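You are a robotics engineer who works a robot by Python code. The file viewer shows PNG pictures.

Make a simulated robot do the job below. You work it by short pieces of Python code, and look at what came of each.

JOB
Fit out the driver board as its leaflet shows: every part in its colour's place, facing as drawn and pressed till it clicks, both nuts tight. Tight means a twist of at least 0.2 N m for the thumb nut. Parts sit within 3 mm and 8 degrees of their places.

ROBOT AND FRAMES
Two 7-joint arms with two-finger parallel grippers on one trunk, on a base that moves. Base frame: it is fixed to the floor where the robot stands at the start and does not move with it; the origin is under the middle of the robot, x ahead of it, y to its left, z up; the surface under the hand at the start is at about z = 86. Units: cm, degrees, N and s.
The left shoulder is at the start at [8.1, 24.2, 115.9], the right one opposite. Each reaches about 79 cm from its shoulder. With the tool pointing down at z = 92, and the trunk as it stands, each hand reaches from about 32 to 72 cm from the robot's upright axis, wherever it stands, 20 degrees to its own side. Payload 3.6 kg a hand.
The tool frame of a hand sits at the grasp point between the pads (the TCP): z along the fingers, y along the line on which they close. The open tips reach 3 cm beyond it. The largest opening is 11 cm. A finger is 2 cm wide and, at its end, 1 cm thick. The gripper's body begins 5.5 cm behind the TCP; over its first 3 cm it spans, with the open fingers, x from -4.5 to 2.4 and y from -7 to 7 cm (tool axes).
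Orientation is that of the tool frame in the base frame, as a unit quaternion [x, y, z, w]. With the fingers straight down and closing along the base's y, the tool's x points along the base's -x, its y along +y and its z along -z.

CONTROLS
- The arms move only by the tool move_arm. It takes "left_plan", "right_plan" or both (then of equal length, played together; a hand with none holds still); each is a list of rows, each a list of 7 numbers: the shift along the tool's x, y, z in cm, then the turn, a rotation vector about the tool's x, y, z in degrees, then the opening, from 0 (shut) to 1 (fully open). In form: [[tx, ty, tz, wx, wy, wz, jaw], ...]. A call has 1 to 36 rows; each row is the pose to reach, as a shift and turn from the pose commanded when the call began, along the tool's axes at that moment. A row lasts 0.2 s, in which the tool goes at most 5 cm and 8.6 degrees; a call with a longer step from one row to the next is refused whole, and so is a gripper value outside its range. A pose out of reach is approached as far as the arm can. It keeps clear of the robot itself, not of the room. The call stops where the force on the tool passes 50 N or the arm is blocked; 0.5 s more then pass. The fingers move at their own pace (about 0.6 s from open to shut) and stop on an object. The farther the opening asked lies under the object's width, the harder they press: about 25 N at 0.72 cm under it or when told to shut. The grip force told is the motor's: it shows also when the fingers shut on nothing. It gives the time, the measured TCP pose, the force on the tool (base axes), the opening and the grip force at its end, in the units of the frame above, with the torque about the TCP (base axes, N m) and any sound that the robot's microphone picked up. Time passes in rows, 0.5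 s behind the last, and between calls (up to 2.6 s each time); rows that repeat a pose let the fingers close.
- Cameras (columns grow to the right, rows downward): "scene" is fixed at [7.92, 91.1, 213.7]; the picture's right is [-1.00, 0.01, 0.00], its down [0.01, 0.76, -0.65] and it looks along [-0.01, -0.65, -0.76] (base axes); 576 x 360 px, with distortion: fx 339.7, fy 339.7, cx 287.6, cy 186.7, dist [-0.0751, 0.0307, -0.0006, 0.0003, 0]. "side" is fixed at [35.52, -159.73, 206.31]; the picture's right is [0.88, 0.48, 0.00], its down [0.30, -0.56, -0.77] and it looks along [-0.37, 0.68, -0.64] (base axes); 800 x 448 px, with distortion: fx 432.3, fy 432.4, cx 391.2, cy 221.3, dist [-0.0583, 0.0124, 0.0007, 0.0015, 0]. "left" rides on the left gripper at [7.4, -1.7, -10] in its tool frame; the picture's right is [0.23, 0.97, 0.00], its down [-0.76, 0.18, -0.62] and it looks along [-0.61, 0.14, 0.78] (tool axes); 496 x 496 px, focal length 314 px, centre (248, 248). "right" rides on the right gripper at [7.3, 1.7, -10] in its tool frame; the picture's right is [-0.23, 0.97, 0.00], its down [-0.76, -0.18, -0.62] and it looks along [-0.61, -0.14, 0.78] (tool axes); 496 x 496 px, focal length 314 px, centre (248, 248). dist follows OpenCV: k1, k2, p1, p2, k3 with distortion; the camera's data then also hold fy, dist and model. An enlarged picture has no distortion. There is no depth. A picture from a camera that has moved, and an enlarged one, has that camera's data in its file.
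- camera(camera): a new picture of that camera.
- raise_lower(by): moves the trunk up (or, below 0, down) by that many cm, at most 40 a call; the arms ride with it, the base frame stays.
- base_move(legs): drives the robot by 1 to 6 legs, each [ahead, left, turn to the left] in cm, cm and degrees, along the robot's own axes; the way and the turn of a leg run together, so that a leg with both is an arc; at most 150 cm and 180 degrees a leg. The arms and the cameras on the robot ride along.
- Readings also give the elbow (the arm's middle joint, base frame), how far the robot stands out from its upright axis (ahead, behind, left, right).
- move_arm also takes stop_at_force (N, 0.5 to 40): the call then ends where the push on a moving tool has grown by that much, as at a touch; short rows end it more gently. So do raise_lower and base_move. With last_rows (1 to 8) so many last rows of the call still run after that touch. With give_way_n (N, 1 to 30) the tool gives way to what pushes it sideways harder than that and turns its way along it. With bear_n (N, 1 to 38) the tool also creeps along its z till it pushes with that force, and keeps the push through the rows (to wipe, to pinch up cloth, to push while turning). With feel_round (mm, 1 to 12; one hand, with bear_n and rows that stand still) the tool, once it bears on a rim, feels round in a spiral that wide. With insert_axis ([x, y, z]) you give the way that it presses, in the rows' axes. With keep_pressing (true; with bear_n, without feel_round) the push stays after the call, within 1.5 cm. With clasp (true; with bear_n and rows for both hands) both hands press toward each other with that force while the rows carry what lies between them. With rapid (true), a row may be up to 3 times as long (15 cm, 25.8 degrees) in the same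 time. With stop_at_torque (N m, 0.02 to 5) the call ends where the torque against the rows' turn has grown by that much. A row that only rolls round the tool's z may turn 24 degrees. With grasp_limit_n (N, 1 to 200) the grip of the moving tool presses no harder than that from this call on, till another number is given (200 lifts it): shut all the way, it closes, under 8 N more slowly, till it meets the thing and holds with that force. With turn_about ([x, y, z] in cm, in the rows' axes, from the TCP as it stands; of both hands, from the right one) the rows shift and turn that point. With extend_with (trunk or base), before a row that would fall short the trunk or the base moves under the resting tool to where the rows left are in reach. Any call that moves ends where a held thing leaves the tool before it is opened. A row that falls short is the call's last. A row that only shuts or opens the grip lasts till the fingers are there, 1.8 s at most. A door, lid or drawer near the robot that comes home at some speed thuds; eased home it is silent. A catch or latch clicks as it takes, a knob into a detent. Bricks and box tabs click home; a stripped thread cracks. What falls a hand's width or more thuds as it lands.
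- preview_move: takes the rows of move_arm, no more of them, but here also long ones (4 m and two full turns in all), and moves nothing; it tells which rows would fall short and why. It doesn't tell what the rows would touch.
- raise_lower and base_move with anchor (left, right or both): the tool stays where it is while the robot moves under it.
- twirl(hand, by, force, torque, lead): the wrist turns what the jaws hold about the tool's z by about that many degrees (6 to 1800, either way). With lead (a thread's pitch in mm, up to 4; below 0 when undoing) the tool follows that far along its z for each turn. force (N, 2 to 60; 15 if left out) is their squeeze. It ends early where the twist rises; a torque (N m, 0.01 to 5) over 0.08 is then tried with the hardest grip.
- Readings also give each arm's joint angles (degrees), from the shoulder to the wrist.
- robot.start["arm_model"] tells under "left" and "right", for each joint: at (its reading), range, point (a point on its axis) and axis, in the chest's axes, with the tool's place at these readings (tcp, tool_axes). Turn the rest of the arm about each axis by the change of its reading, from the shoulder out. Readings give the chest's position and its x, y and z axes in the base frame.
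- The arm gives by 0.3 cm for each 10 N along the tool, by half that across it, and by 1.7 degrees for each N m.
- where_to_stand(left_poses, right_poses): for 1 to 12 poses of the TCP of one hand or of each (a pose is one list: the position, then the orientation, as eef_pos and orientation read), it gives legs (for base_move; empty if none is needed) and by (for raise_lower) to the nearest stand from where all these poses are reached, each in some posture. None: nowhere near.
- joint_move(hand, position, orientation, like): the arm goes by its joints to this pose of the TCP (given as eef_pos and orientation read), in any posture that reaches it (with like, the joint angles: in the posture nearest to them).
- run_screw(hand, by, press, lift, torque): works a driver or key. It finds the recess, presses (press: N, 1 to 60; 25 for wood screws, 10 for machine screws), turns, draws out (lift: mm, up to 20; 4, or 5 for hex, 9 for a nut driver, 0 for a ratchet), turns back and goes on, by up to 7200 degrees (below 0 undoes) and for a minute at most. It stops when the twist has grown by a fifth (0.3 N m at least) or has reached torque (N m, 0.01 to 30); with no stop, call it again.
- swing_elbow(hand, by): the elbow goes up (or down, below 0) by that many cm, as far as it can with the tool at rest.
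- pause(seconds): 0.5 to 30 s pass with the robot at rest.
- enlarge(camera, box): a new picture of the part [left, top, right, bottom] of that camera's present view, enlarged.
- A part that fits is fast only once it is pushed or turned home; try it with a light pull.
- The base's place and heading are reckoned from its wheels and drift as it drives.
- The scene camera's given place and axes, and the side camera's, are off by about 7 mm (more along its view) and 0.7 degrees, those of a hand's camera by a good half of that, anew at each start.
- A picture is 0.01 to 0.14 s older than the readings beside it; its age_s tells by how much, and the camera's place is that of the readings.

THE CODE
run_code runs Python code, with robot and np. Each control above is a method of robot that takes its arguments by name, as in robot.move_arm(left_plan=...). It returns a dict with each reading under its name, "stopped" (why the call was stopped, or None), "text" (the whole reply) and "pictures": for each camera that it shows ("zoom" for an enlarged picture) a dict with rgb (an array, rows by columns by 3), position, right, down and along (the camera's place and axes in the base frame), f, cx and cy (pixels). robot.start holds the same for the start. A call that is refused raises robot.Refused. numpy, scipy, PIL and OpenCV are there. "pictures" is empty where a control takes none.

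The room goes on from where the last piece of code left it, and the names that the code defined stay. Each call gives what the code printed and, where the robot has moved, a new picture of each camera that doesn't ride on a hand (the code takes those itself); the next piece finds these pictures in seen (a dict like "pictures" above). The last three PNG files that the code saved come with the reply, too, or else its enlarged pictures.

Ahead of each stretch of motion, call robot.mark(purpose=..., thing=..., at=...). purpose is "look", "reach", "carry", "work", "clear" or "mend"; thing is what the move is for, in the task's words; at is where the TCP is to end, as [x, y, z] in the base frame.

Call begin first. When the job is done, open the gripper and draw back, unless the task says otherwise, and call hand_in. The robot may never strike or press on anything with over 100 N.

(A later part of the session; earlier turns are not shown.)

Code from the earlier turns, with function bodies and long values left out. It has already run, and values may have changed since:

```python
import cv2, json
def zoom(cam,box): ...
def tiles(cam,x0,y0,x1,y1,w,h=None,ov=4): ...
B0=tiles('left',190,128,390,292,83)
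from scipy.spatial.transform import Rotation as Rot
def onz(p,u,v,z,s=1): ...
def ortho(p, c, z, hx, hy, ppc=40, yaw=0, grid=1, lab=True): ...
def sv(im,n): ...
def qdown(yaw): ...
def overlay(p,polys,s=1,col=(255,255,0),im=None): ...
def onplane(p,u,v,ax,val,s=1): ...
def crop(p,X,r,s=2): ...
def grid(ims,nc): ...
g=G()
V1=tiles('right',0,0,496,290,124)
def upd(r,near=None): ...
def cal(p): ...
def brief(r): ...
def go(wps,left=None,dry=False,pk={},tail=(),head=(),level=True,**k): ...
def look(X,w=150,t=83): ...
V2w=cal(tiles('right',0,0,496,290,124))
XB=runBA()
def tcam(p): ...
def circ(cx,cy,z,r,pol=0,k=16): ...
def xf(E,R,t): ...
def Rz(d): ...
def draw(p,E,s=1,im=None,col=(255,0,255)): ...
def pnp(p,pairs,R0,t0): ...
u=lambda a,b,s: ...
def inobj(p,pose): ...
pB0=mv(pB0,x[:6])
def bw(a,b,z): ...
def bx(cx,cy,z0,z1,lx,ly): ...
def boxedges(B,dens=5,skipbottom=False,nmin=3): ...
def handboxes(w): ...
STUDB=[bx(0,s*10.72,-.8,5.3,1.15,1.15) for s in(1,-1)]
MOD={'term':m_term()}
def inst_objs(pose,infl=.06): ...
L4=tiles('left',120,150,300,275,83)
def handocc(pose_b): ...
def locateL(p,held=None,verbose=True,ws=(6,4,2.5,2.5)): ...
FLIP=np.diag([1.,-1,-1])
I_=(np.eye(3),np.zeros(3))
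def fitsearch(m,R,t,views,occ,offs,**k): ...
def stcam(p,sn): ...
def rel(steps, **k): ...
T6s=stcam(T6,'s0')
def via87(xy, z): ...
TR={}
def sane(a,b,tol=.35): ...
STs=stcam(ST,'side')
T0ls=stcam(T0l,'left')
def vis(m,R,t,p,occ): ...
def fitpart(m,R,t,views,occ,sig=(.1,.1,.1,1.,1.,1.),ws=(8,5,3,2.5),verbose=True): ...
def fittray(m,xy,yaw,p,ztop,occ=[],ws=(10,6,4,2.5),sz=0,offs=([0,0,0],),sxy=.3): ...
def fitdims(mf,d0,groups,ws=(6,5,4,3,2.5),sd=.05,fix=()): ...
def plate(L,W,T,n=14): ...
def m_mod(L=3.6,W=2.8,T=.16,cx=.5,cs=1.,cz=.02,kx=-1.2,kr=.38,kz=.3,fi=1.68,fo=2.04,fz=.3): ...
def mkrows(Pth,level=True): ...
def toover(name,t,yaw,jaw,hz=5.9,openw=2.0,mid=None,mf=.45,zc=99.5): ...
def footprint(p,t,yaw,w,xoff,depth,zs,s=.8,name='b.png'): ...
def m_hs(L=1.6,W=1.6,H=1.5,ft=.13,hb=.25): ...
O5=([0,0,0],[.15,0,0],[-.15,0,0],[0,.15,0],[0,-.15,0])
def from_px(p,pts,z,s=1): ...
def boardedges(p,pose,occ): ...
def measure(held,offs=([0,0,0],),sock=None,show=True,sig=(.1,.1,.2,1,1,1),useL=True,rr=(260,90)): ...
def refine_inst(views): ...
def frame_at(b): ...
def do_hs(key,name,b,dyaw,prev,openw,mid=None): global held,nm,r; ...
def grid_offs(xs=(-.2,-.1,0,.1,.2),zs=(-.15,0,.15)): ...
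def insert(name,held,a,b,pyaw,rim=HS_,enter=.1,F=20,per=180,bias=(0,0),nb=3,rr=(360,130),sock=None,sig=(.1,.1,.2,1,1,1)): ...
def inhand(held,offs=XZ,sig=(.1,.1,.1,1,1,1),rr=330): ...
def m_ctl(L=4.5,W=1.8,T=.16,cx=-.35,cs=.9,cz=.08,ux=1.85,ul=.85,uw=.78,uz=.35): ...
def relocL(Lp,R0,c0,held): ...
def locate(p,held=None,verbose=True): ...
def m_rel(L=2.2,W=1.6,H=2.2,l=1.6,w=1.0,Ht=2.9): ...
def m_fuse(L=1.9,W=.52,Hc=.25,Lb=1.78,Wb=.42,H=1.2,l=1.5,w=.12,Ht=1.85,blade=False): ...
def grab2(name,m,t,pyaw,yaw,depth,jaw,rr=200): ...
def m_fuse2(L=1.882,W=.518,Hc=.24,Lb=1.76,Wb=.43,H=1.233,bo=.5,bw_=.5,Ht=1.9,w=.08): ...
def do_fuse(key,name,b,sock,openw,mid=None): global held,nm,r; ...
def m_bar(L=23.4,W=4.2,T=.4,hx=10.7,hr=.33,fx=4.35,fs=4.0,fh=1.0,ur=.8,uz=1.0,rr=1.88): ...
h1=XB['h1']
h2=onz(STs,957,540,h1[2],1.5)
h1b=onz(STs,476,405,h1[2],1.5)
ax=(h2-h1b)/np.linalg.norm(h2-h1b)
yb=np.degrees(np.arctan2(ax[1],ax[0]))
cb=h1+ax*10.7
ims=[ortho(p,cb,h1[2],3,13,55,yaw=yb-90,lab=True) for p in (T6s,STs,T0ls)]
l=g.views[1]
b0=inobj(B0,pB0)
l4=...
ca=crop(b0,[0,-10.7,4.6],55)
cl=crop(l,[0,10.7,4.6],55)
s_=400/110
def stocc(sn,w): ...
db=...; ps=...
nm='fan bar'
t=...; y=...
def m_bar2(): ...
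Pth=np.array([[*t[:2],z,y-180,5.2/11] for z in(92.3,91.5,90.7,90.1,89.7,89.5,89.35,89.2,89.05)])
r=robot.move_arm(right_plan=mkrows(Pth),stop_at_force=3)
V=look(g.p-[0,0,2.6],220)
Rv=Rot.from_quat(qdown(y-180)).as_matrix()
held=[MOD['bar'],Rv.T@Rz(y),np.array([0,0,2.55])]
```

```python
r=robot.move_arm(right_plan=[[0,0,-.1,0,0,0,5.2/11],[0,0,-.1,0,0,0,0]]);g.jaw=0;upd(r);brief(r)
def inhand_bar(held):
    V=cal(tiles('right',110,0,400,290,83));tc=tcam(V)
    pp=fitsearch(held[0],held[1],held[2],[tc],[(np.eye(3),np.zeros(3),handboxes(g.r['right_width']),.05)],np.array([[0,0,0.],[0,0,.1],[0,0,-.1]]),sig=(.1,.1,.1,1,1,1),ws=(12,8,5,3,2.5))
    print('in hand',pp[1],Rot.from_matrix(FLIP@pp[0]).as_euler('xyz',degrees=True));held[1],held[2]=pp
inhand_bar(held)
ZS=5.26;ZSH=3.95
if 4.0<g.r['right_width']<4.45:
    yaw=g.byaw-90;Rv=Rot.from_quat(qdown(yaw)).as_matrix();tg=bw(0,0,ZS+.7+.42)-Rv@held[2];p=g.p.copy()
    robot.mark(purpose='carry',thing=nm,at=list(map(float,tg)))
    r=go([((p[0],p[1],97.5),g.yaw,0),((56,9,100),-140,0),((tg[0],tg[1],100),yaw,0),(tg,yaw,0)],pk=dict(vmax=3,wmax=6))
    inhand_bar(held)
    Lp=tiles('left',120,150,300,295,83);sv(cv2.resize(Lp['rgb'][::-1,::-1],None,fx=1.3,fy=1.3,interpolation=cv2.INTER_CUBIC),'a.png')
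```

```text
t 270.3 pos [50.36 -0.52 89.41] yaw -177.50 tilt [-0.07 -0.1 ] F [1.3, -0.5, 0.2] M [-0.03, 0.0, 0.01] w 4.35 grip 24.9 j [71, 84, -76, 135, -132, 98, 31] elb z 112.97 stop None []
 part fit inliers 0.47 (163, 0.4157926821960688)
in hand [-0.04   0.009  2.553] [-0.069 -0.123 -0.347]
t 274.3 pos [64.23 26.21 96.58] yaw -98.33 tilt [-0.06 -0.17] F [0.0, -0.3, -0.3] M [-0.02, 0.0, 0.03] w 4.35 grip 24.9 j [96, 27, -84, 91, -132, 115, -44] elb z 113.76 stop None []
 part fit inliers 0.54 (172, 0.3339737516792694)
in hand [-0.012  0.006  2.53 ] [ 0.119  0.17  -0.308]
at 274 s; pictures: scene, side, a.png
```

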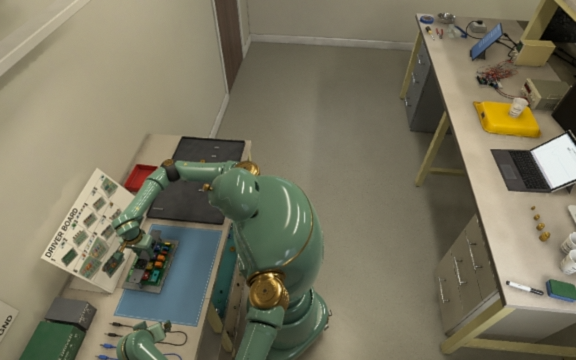

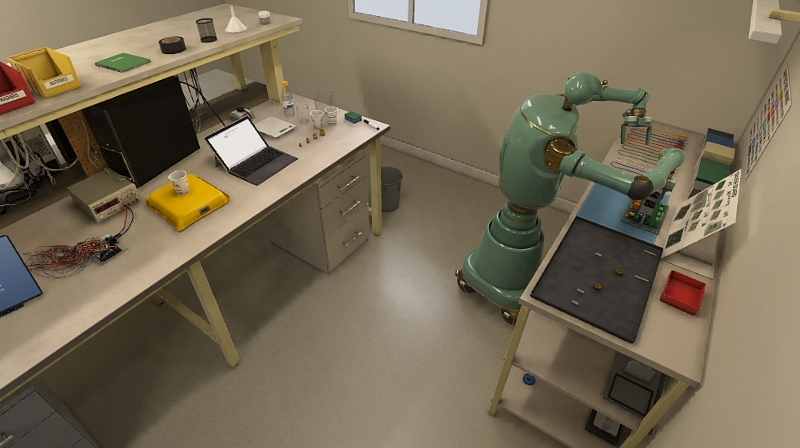

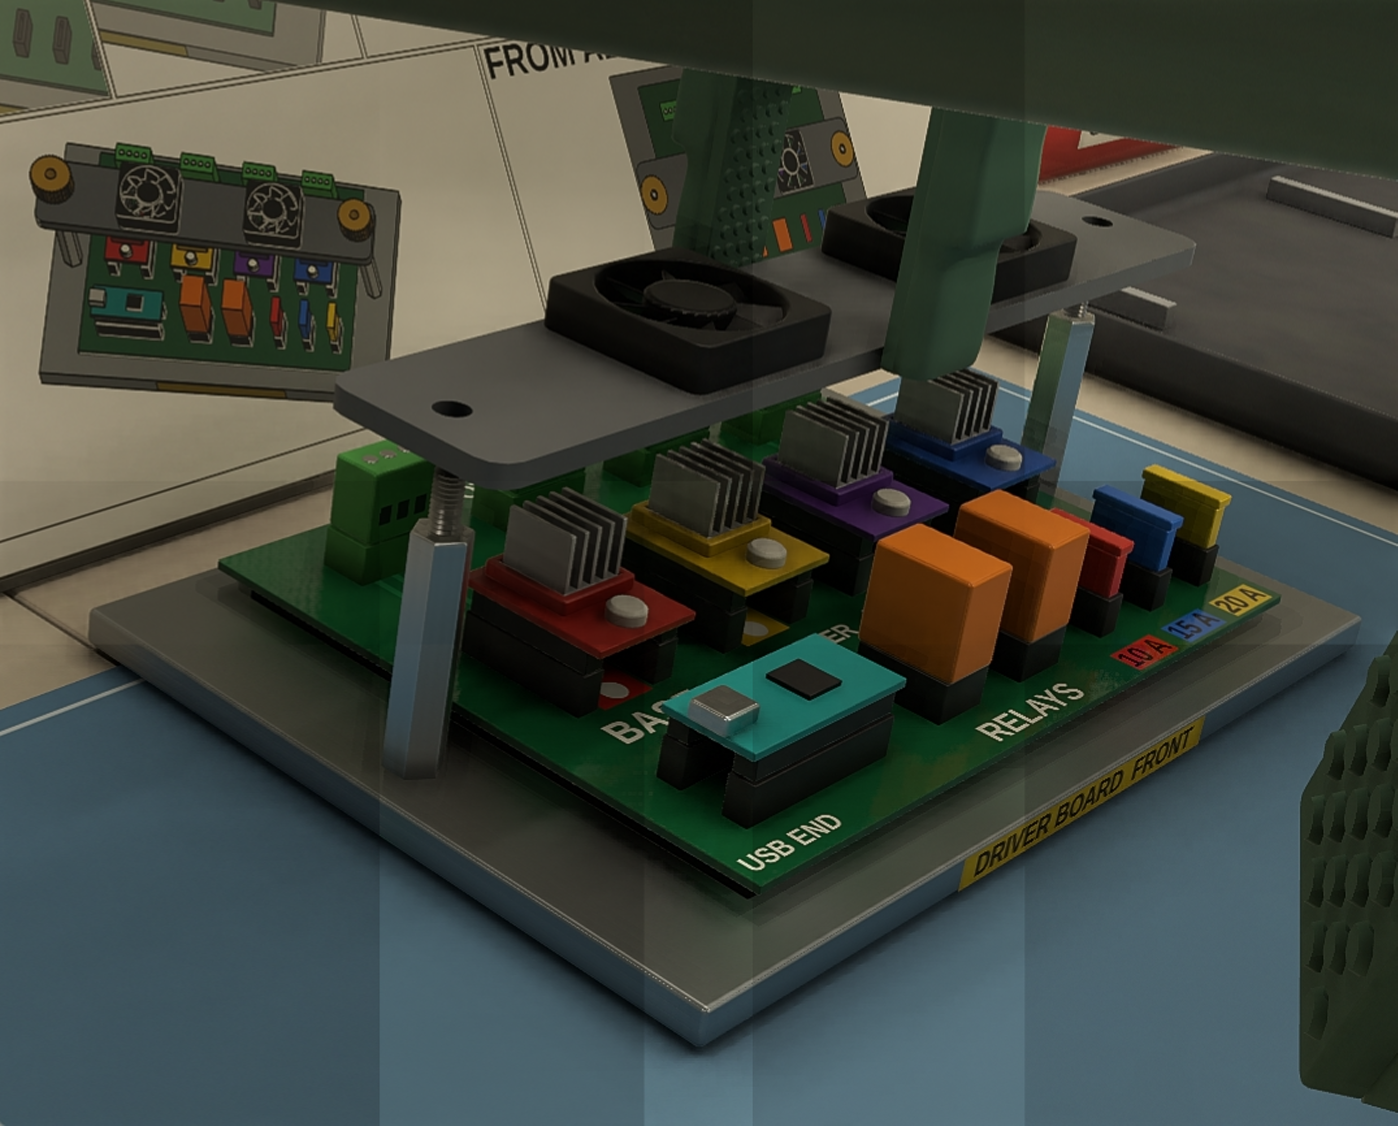

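```python
def measure_w(held,offs=([0,0,0],),sig=(.1,.1,.1,.5,.5,.5),ws=(8,5,3,2.5)):
    V=cal(tiles('right',0,0,496,290,124));v=locate(V,held);l=locateL(tiles('left',120,150,300,295,83),held);views=[v,l]
    m=held[0];pp=fitsearch(m,g.Tb[0]@held[1],g.Tb[1]+g.Tb[0]@held[2],views,[handocc(I_)]+inst_objs(I_,0),np.array(offs,float),sig=sig,ws=ws)
    g.pp=pp;g.views=views;g.bot=pp[1]-pp[0][:,2]*m['h'];g.eul=Rot.from_matrix(pp[0]).as_euler('xyz',degrees=True)
    held[1]=g.Tb[0].T@pp[0];held[2]=g.Tb[0].T@(pp[1]-g.Tb[1])
    print('top',pp[1],'rot',g.eul,'in hand',held[2],'TCP',g.Tb[1])
measure_w(held,grid_offs((-.05,.05),(-.05,.05)))
holes=[g.pp[1]+g.pp[0]@[s*10.7,0,0] for s in(1,-1)];print(holes)
v,l=g.views
axes=np.vstack([circ(0,s*10.7,z,.3,0,12) for s in(1,-1) for z in(ZSH,g.pp[1][2])])
ims=[]
for X in ([0,10.7,5.3],[0,-10.7,5.3]):
    c=crop(l,X,90);c.pop('_g',None);im=draw(c,xf(g.Es[1],*g.pp),3);ims.append(draw(c,axes,3,im,(0,255,255)))
sv(grid(ims,2),'a.png');sv(draw(v,boardedges(v,I_,[handocc(I_),(g.pp[0],g.pp[1],held[0]['boxes'],.1)]),.55,draw(v,xf(g.Es[0],*g.pp),.55),(0,255,255)),'b.png')
```

```text
board inl 0.74 (324, 0.38572808578916573) rot [-0.186  0.085 -0.031]
 board fit (776, 0.48426029888857497) shift [-0.087 -0.01   0.041] rot [-0.042 -0.018 -0.007]
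 part fit inliers 0.59 (464, 0.5189022136977568)
top [ 0.068 -0.039  6.314] rot [ 0.176  0.16  89.276] in hand [-0.02   0.001  2.592] TCP [ 0.066 -0.02   8.906]
[array([ 0.203, 10.66 ,  6.284]), array([ -0.067, -10.738,   6.344])]
at 274 s; pictures: a.png, b.png
```

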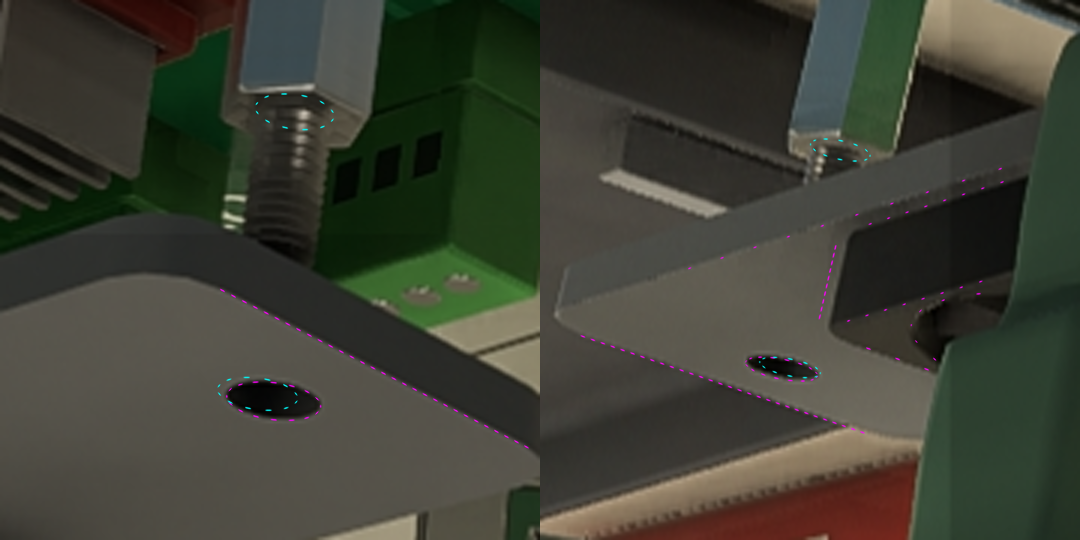

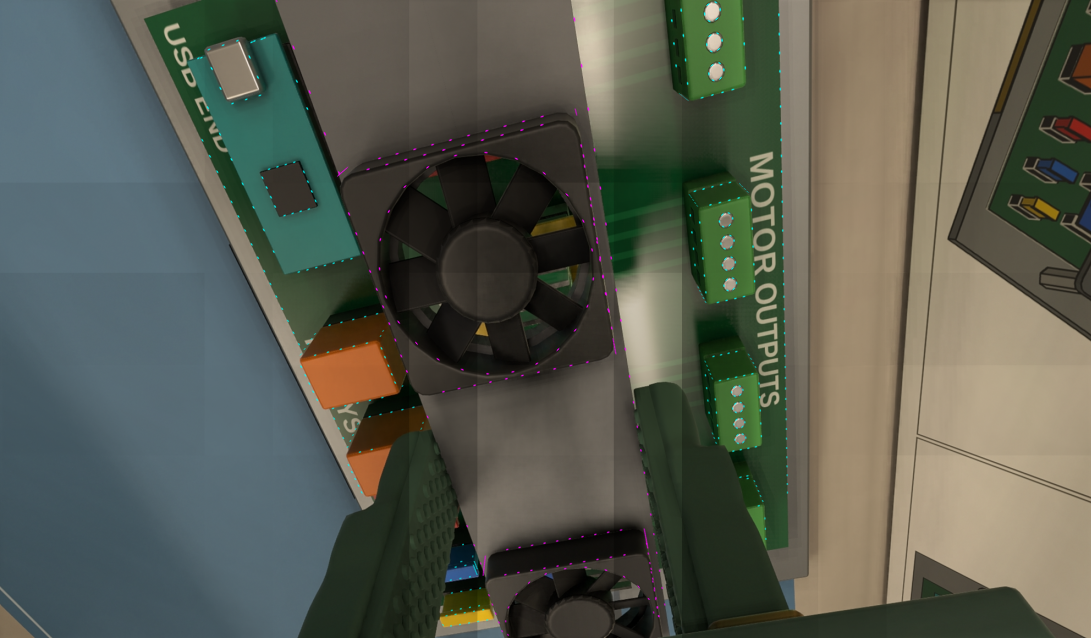

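```python
measure_w(held)
print(g.views[0].keys())
```

```text
 board inl 0.74 (327, 0.40334827507718085) rot [-0.192  0.087 -0.032]
 board fit (756, 0.4600721501795117) shift [-0.002  0.003  0.001] rot [ 0.008  0.012 -0.012]
 part fit inliers 0.59 (464, 0.5284176340855153)
top [ 0.068 -0.04   6.314] rot [ 0.168  0.169 89.279] in hand [-0.02   0.001  2.591] TCP [ 0.066 -0.021  8.905]
dict_keys(['position', 'right', 'down', 'along', 'f', 'cx', 'cy', 'age_s', 'rgb', '_g'])
at 274 s; pictures: 2312_zoom.png, 2313_zoom.png, 2314_zoom.png
```

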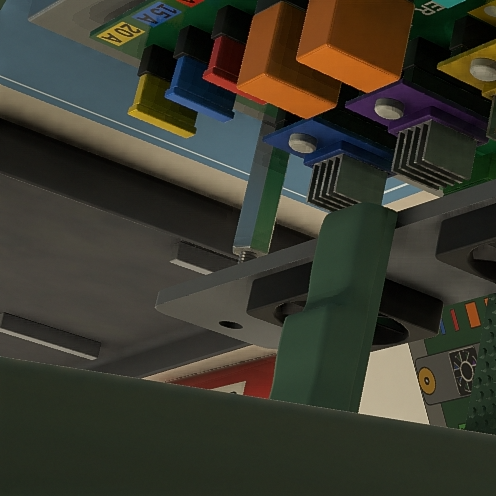

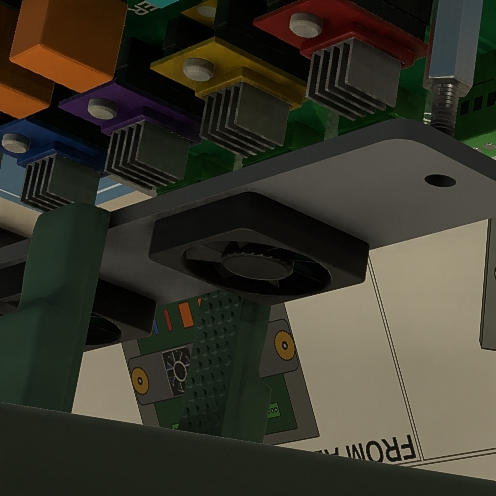

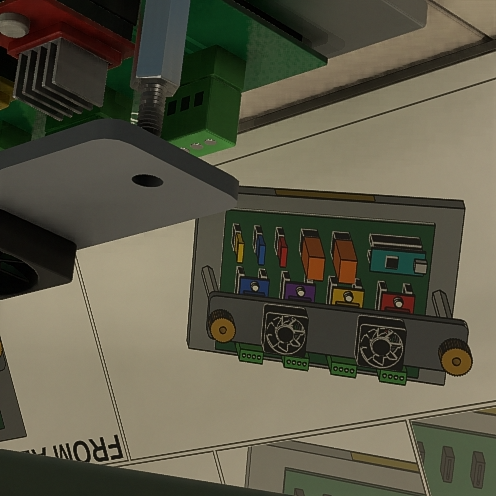

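```python
c=(-0.068,0.045);dy=0.72
robot.mark(purpose='work',thing='fan bar',at=list(map(float,g.p+g.B[0]@np.r_[c,-1.95])))
r=rel([(*c,-z,dy,0) for z in (.12,.3,.5,.68,.85)],stop_at_force=6)
measure_w(held)
print('holes',[ (g.pp[1]+g.pp[0]@np.array([s*10.7,0,0])).round(3) for s in(1,-1)], 'bot',g.bot)
v,l=g.views
for p_,nm_ in((v,'a.png'),(l,'b.png')):
    sv(cv2.resize(p_['rgb'],None,fx=.6,fy=.6,interpolation=cv2.INTER_AREA) if p_ is v else p_['rgb'],nm_)
```

```text
t 275.7 pos [64.09 26.1  95.71] yaw -97.52 tilt [-0.01 -0.19] F [0.1, -0.5, -0.4] M [0.01, 0.03, -0.04] w 4.35 grip 25.2 j [96, 27, -85, 91, -132, 114, -45] elb z 113.49 stop None []
  moved [-0.12 -0.13 -0.87]
 board inl 0.73 (351, 0.4614521525456951) rot [-0.183 -0.035  0.033]
 board fit (629, 0.474822266913036) shift [ 0.008 -0.045 -0.009] rot [-0.036  0.06  -0.09 ]
 part fit inliers 0.58 (457, 0.5755065585648511)
top [ 0.014 -0.008  5.504] rot [ 0.281  0.186 90.021] in hand [-0.02   0.002  2.578] TCP [0.014 0.012 8.082]
holes [array([ 0.01 , 10.692,  5.469]), array([  0.018, -10.708,   5.538])] bot [ 0.012 -0.01   5.084]
at 276 s; pictures: scene, side, a.png, b.png
```

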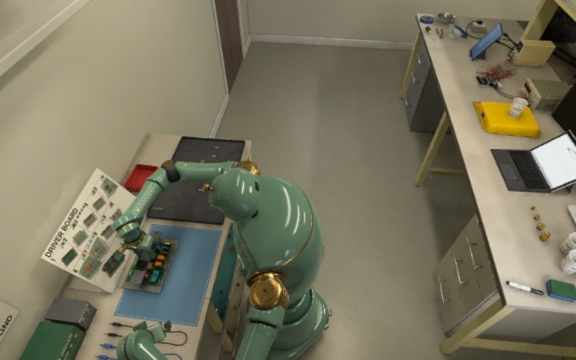

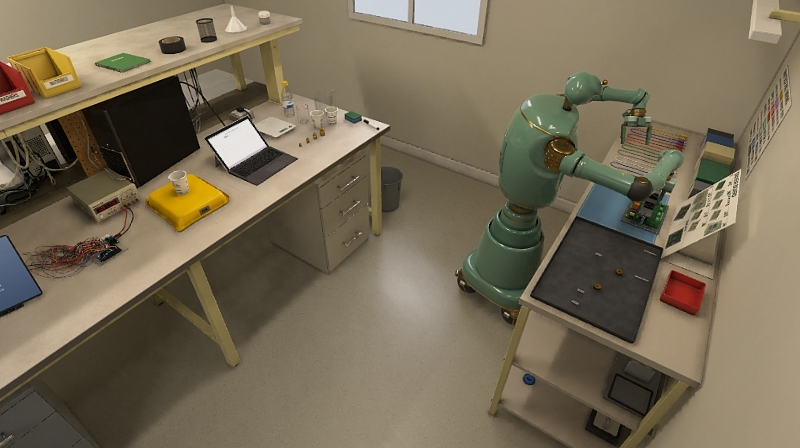

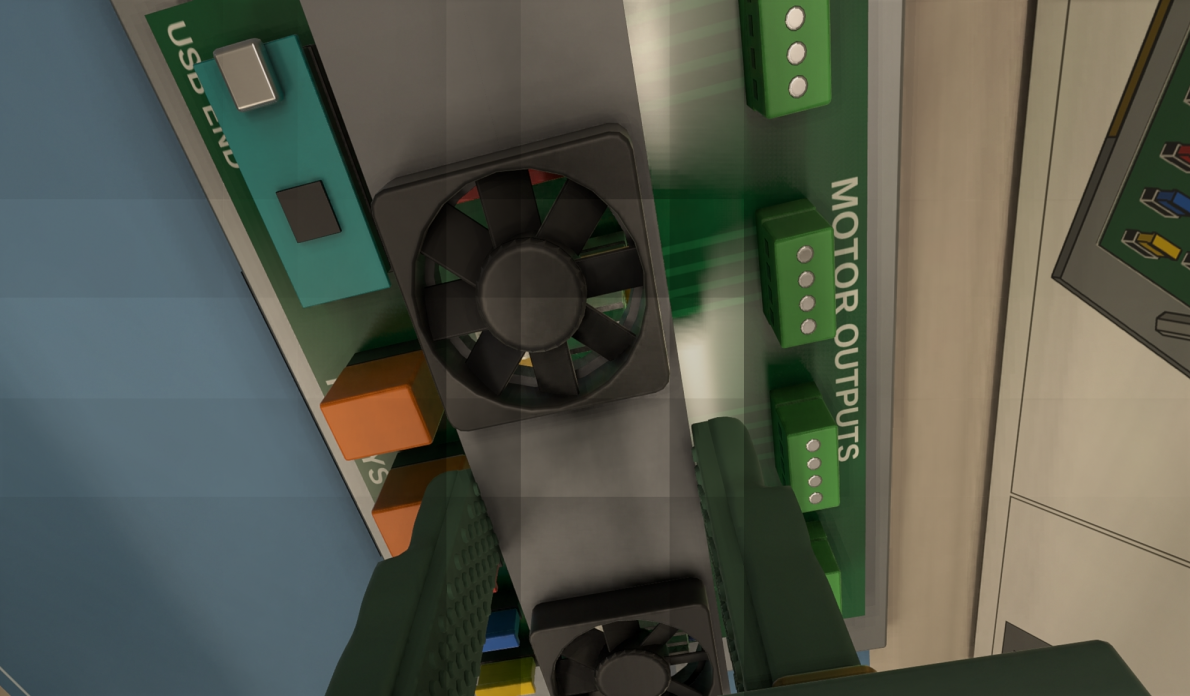

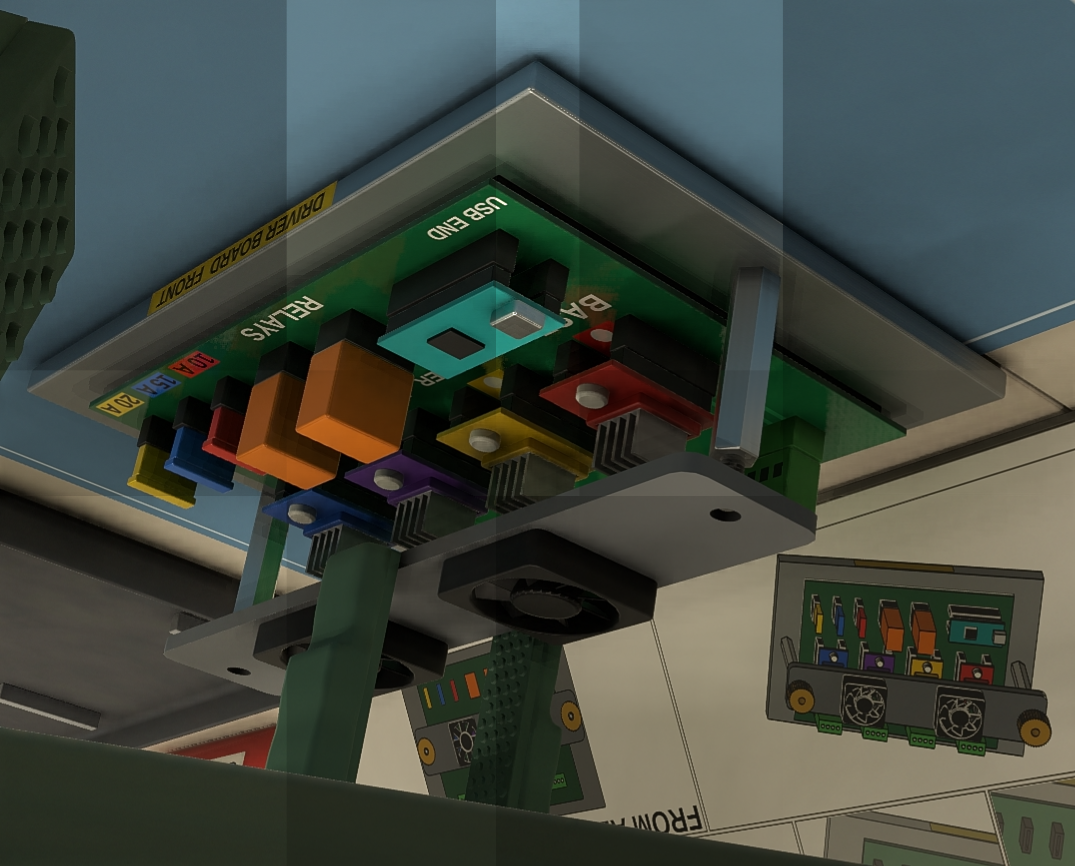

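```python
r=rel([(-.01,.01,-z,0,0) for z in (.3,.6,.85,1.05,1.2,1.35)],stop_at_force=6)
print(r['text'][-400:])
measure_w(held)
print('holes',[ (g.pp[1]+g.pp[0]@np.array([s*10.7,0,0])).round(3) for s in(1,-1)], 'bot',g.bot)
v,l=g.views
sv(l['rgb'],'b.png')
```

```text
t 277.6 pos [64.19 26.3  94.76] yaw -97.54 tilt [ 0.05 -0.19] F [0.1, 0.2, -0.4] M [-0.01, 0.0, 0.01] w 4.35 grip 25.4 j [95, 27, -85, 91, -132, 113, -44] elb z 112.71 stop stopped in row 6 (right hand): the force on the tool changed by as much as was asked; the commanded pose now lies on the row's line, as far along as the tool got ["stopped in row 6 (right hand): the force on the tool changed by as much as was asked; the commanded pose now lies on the row's line, as far along as the tool got"]
  moved [ 0.07  0.21 -0.95]
t (down, up): [-27.1, 49.2]
robot x, y, heading: [10.15, 26.38, 12.0]
stands out: [59.3, 30.8, 58.7, 42.2]
chest position: [16.38, 27.64, 115.58]
chest axes: [[0.9631, 0.204, -0.1757], [-0.2073, 0.9783, -0.0001], [0.1719, 0.0365, 0.9844]]
stopped in row 6 (right hand): the force on the tool changed by as much as was asked; the commanded pose now lies on the row's line, as far along as the tool got
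 board inl 0.72 (361, 0.4384026477239049) rot [-0.147 -0.124  0.057]
 board fit (554, 0.4962780023676268) shift [ 0.011  0.02  -0.   ] rot [-0.013 -0.032  0.004]
 part fit inliers 0.59 (458, 0.47085000574129854)
top [0.02  0.062 4.551] rot [ 0.273  0.108 90.027] in hand [-0.017 -0.001  2.548] TCP [0.024 0.082 7.098]
holes [array([ 0.015, 10.762,  4.53 ]), array([  0.025, -10.638,   4.571])] bot [0.018 0.061 4.131]
at 278 s; pictures: scene, side, b.png
```

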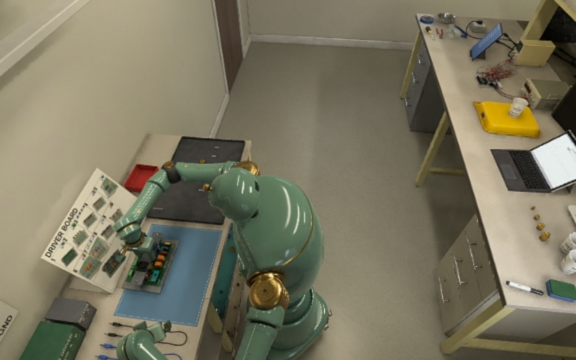

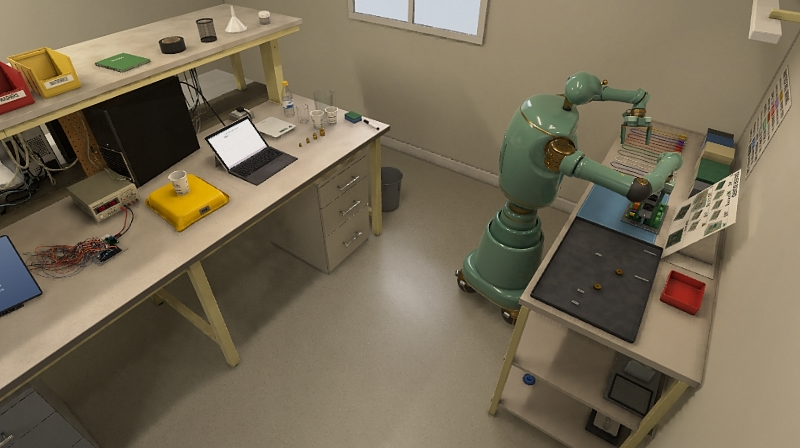

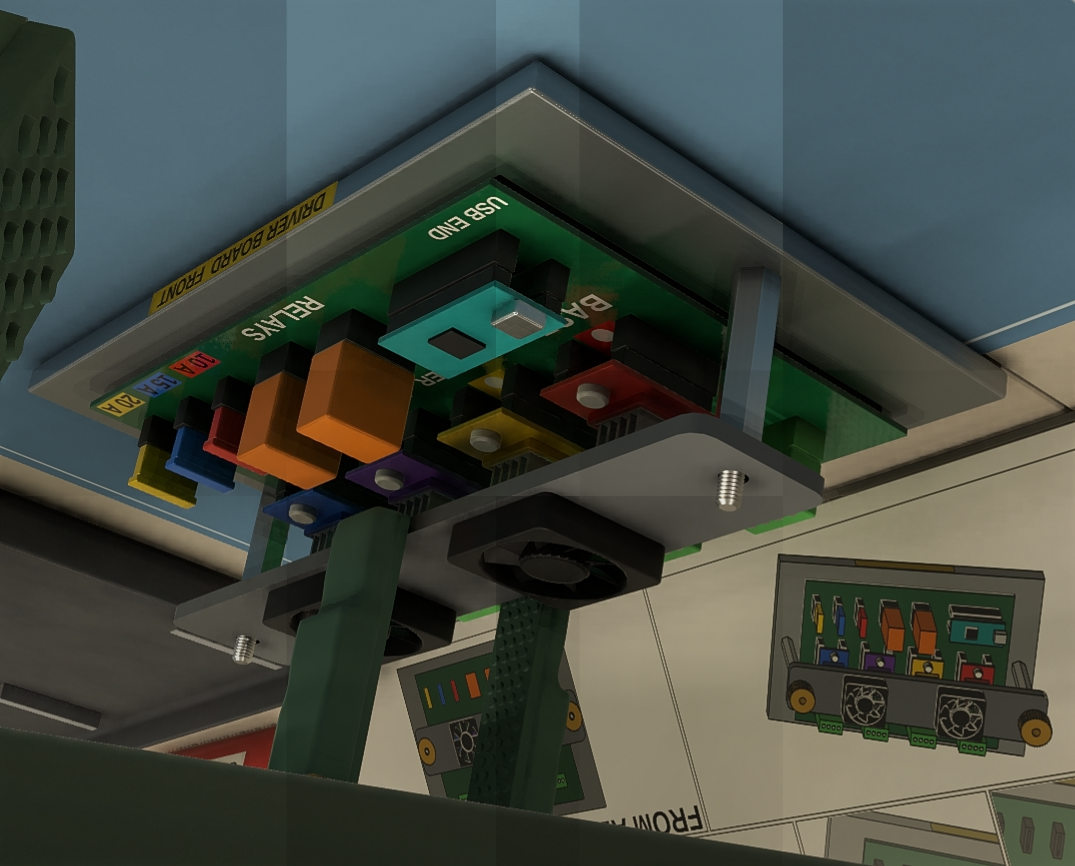

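```python
r=rel([(0,-.04,0,0,0)]*3,bear_n=15)
measure_w(held)
print('holes',[ (g.pp[1]+g.pp[0]@np.array([s*10.7,0,0])).round(3) for s in(1,-1)], 'bot',g.bot)
v,l=g.views
sv(l['rgb'],'b.png')
```

```text
t 278.3 pos [64.08 26.27 94.83] yaw -97.49 tilt [ 0.22 -0.15] F [2.5, 0.3, 15.5] M [-0.09, 0.01, -0.01] w 4.35 grip 25.0 j [95, 27, -85, 91, -132, 113, -44] elb z 113.21 stop None []
  moved [-0.1  -0.04  0.07]
 board inl 0.71 (362, 0.44968056516627364) rot [-0.181  0.023  0.067]
 board fit (556, 0.47933400050565894) shift [ 0.059 -0.003 -0.029] rot [-0.001  0.051 -0.019]
 part fit inliers 0.58 (462, 0.5208315284263956)
top [-0.004  0.026  4.54 ] rot [-0.034  0.061 90.079] in hand [-0.017 -0.001  2.546] TCP [-0.014  0.04   7.085]
holes [array([-0.019, 10.726,  4.528]), array([  0.011, -10.674,   4.551])] bot [-0.004  0.025  4.12 ]
at 278 s; pictures: scene, side, b.png
```

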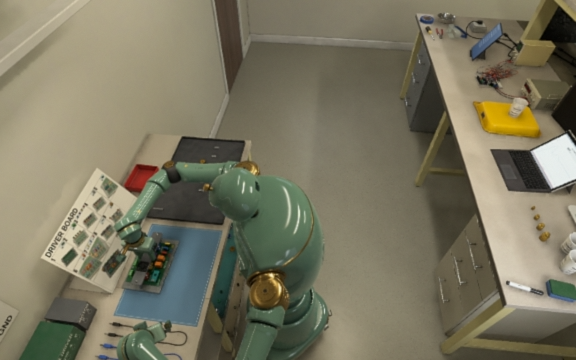

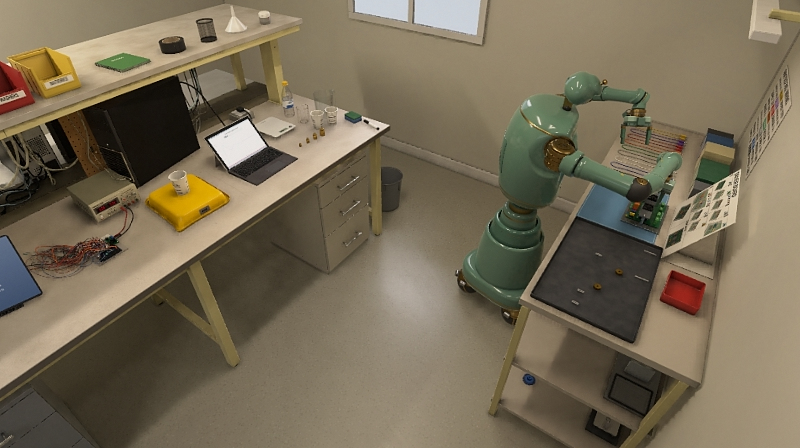

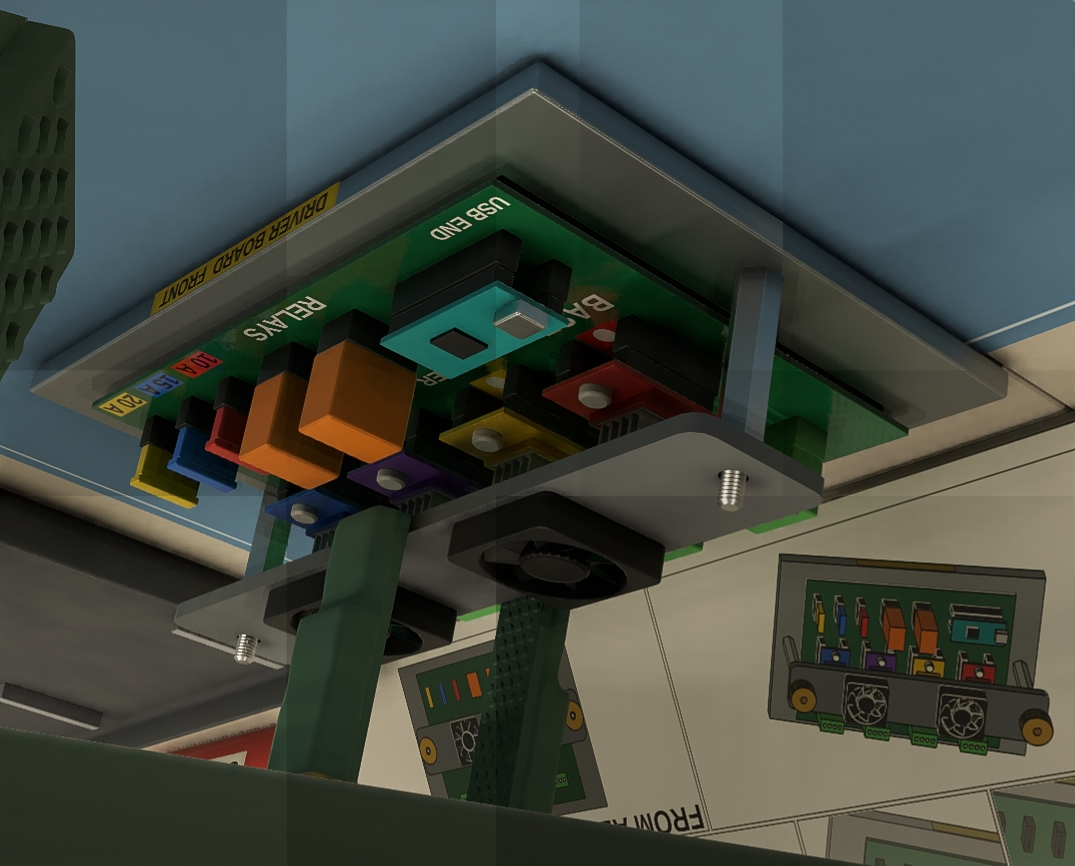

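```python
for k in ['l4','Lq','Lp','pL','L4','L3','vb','B0c','b0','v3','ca','cl']:
    o=globals()[k]
    print(k,type(o),(o['rgb'].shape,np.round(o['position'],2),round(o['f'])) if isinstance(o,dict) and 'rgb' in o else '')
print(STUDB)
ims=[]
for p_ in (l4,g.views[1]):
  for b_ in (10.7,-10.7):
    c=crop(p_,np.array([0,b_,4.4]),60);c.pop('_g',None)
    im=None
    for z,col in((3.95,(255,0,0)),(4.12,(0,255,0)),(5.26,(0,255,255))):
        th=np.linspace(0,2*np.pi,33);rr_=.3 if z<5 else .2
        im=overlay(c,[np.c_[rr_*np.cos(th),b_+rr_*np.sin(th),0*th+z]],4,col,im)
    ims.append(im)
sv(grid(ims,2),'a.png')
```

```text
l4 <class 'dict'> ((746, 1075, 3), array([-26.05,  39.9 ,  23.01]), 1877)
Lq <class 'dict'> ((496, 597, 3), array([ 44.53,  68.81, 110.05]), 1877)
Lp <class 'dict'> ((866, 1075, 3), array([ 44.63,  69.03, 109.92]), 1877)
pL <class 'tuple'> 
L4 <class 'dict'> ((746, 1075, 3), array([ 44.37,  68.9 , 110.03]), 1877)
L3 <class 'dict'> ((496, 496, 3), array([ 44.51,  68.93, 110.06]), 314)
vb <class 'list'> 
B0c <class 'dict'> ((980, 1195, 3), array([ 40.44,  14.51, 127.  ]), 1877)
b0 <class 'dict'> ((980, 1195, 3), array([-22.3 , -15.1 ,  39.98]), 1877)
v3 <class 'dict'> ((1200, 1984, 3), array([ 3.11,  9.51, 22.84]), 1256)
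ca <class 'dict'> ((110, 110, 3), array([-22.3 , -15.1 ,  39.98]), 1877)
cl <class 'dict'> ((110, 110, 3), array([-25.61,  39.97,  22.83]), 1877)
[array([[-0.575, 10.145, -0.8  ],
       [ 0.575, 11.295,  5.3  ]]), array([[ -0.575, -11.295,  -0.8  ],
       [  0.575, -10.145,   5.3  ]])]
at 278 s; pictures: a.png
```

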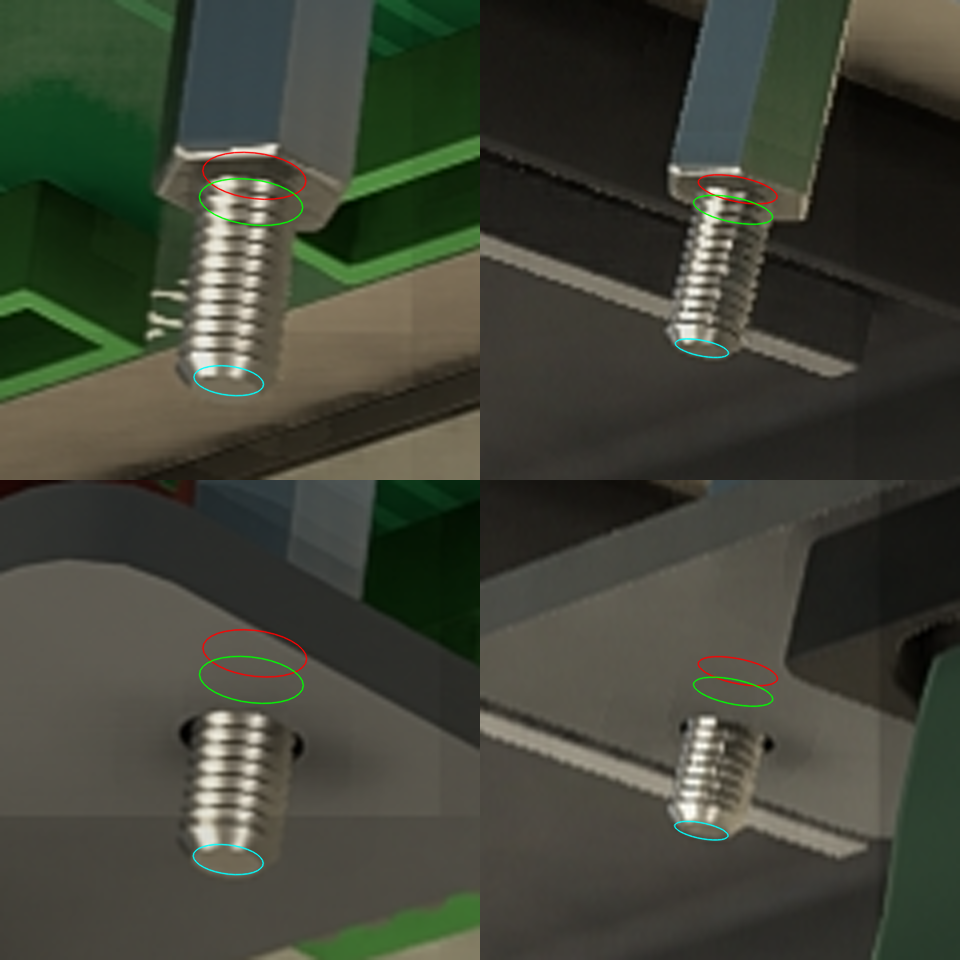

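```python
ZB=4.5
g.inst.append((MOD['bar'],Rz(90),np.array([0,0.02,ZB])))
robot.mark(purpose='clear',thing='fan bar',at=list(map(float,g.p+[0,0,4.5])))
r=rel([(0,0,.35,0,0),(0,0,.35,0,5.3/11)])
tN=np.array(XB['n2'])+g.off;print(tN)
p=g.p.copy();tgt=np.r_[tN[:2],tN[2]+5.9]
robot.mark(purpose='reach',thing='thumb nut',at=list(map(float,tgt)))
r=go([((p[0],p[1],100.),g.yaw,g.jaw),((61.5,5,100.),-93,4.4/11),((tgt[0],tgt[1],97.5),-88,4.2/11),(tgt,-88,4.2/11)],level=False)
V=look(tN,150);g.V=V
sv(V['rgb'],'a.png')
l=locateL(tiles('left',120,150,300,295,83));sv(l['rgb'],'b.png')
```

```text
t 279.3 pos [64.06 26.17 94.37] yaw -97.57 tilt [ 0.18 -0.11] F [-0.6, -0.2, 0.2] M [0.01, -0.01, 0.02] w 5.36 grip 0.0 j [94, 27, -85, 91, -132, 113, -44] elb z 112.45 stop None []
  moved [-0.01 -0.11 -0.46]
[ 57.717 -19.262  87.703]
t 282.7 pos [ 57.83 -19.3   93.7 ] yaw -87.77 tilt [-0.07 -0.26] F [-1.3, 0.3, 0.0] M [-0.01, -0.01, 0.0] w 4.25 grip 0.2 j [97, 95, -92, 103, -123, 103, -104] elb z 115.23 stop None []
 board fit (679, 0.4419782786808689) shift [-0.075  0.051  0.038] rot [ 0.081 -0.068  0.101]
at 283 s; pictures: scene, side, a.png, b.png
```

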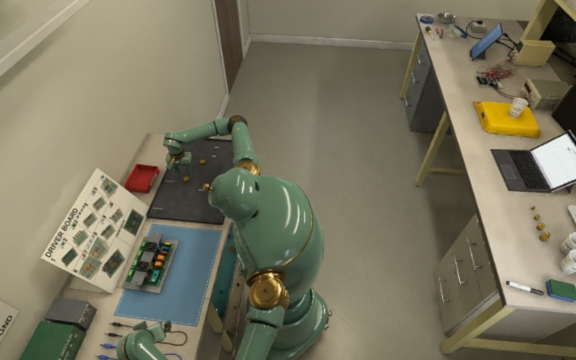

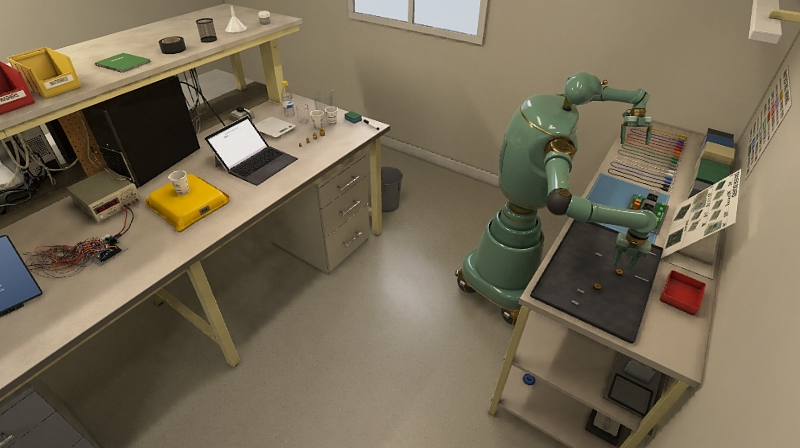

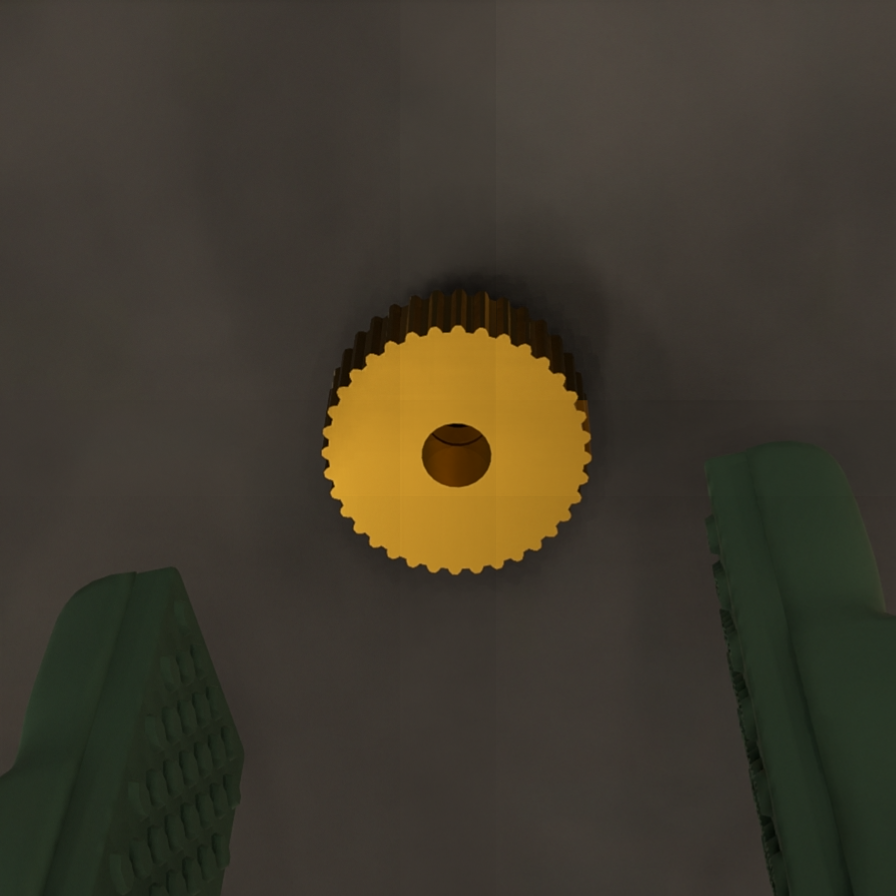

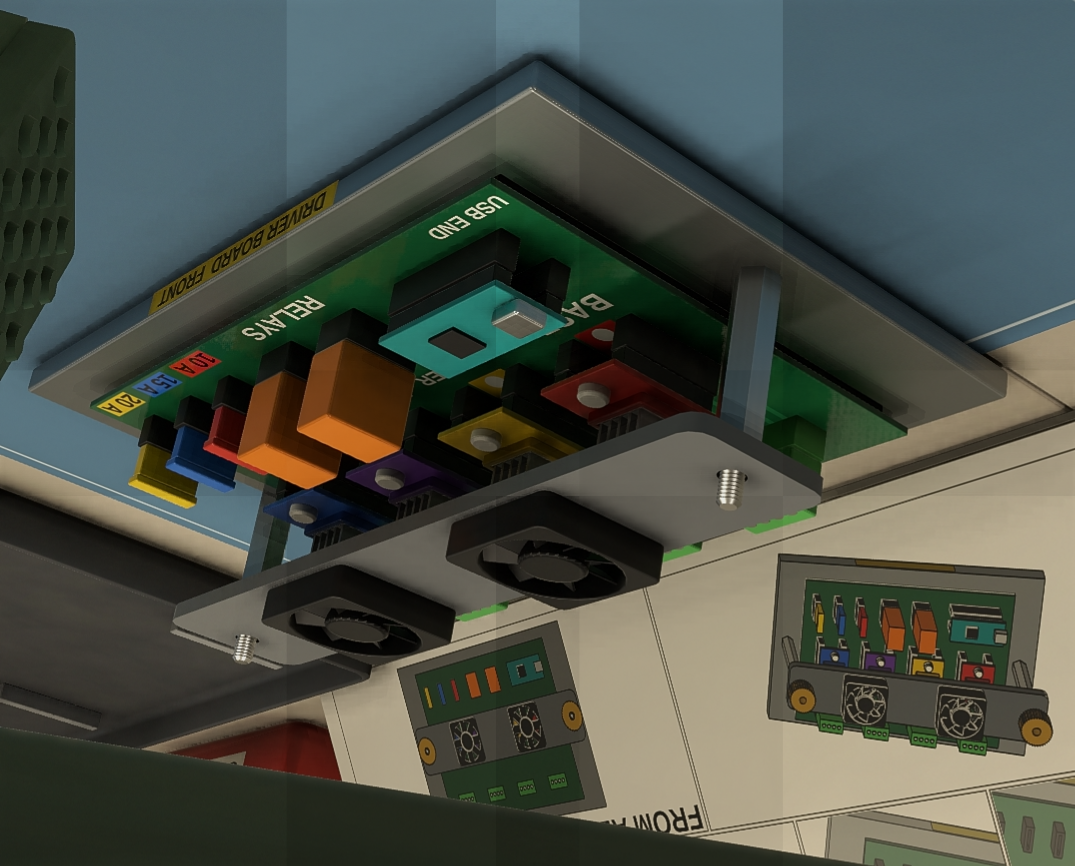

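```python
def nutface(p,X,r):
    c=crop(p,X,r);I=cv2.GaussianBlur(c['rgb'].astype(np.float32),(0,0),.8);v=I[...,0]-I[...,2]
    from scipy import ndimage as ni
    top=np.percentile(v[v>40],70);m=(I[...,1]>.62*np.percentile(I[...,1][v>.8*top],40))&(v>.55*top)
    lb,n=ni.label(m);k=1+np.argmax(ni.sum(m,lb,range(1,n+1)));m=lb==k
    cs,h=cv2.findContours(m.astype(np.uint8),cv2.RETR_CCOMP,cv2.CHAIN_APPROX_NONE)
    cs=sorted(cs,key=lambda a:-len(a));return c,[a[:,0].astype(float) for a in cs[:2]]
def rays(p,uv): return p['along']+np.outer((uv[:,0]-p['cx'])/p['f'],p['right'])+np.outer((uv[:,1]-p['cy'])/p['f'],p['down'])
def cfit(P):
    from scipy.optimize import least_squares
    c=P.mean(0);s=least_squares(lambda x:np.linalg.norm(P-x[:2],axis=1)-x[2],np.r_[c,np.linalg.norm(P-c,axis=1).mean()],loss='soft_l1',f_scale=.04);return s.x,np.percentile(np.linalg.norm(P-s.x[:2],axis=1),[5,95])
def circz(p,uv,z):
    d=rays(p,uv);o=np.array(p['position']);P=o+d*((z-o[2])/d[:,2])[:,None];return cfit(P[:,:2])
c,cs=nutface(g.V,tN,200)
for z in(87.6,87.7,87.8): print(z,[circz(c,a,z) for a in cs])
ims=[]
for k in('n1','n2'):
    c6,cs6=nutface(T6s,np.array(XB[k]),70);print(k,XB[k],[circz(c6,a,87.66) for a in cs6]);ims.append(cv2.resize(c6['rgb'],None,fx=4,fy=4,interpolation=cv2.INTER_CUBIC))
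print(T6s['position'],g.V['position'])
sv(grid(ims,2),'a.png')
z=zoom('side',[590,255,630,295]);sv(z['rgb'],'b.png')
```

```text
87.6 [(array([ 57.736, -19.341,   1.274]), array([1.24 , 1.308])), (array([ 57.739, -19.342,   0.34 ]), array([0.336, 0.345]))]
87.7 [(array([ 57.747, -19.294,   1.266]), array([1.232, 1.3  ])), (array([ 57.75 , -19.294,   0.338]), array([0.334, 0.343]))]
87.8 [(array([ 57.757, -19.246,   1.258]), array([1.225, 1.293])), (array([ 57.76 , -19.246,   0.336]), array([0.332, 0.341]))]
n1 [ 51.507 -30.846  87.664] [(array([ 51.517, -30.866,   1.264]), array([1.234, 1.296])), (array([ 51.527, -30.872,   0.339]), array([0.326, 0.352]))]
n2 [ 57.867 -19.112  87.663] [(array([ 57.876, -19.131,   1.263]), array([1.231, 1.292])), (array([ 57.887, -19.133,   0.342]), array([0.332, 0.354]))]
[ 26.709 -20.297 130.492] [ 59.497 -11.286 104.429]
at 283 s; pictures: a.png, b.png
```

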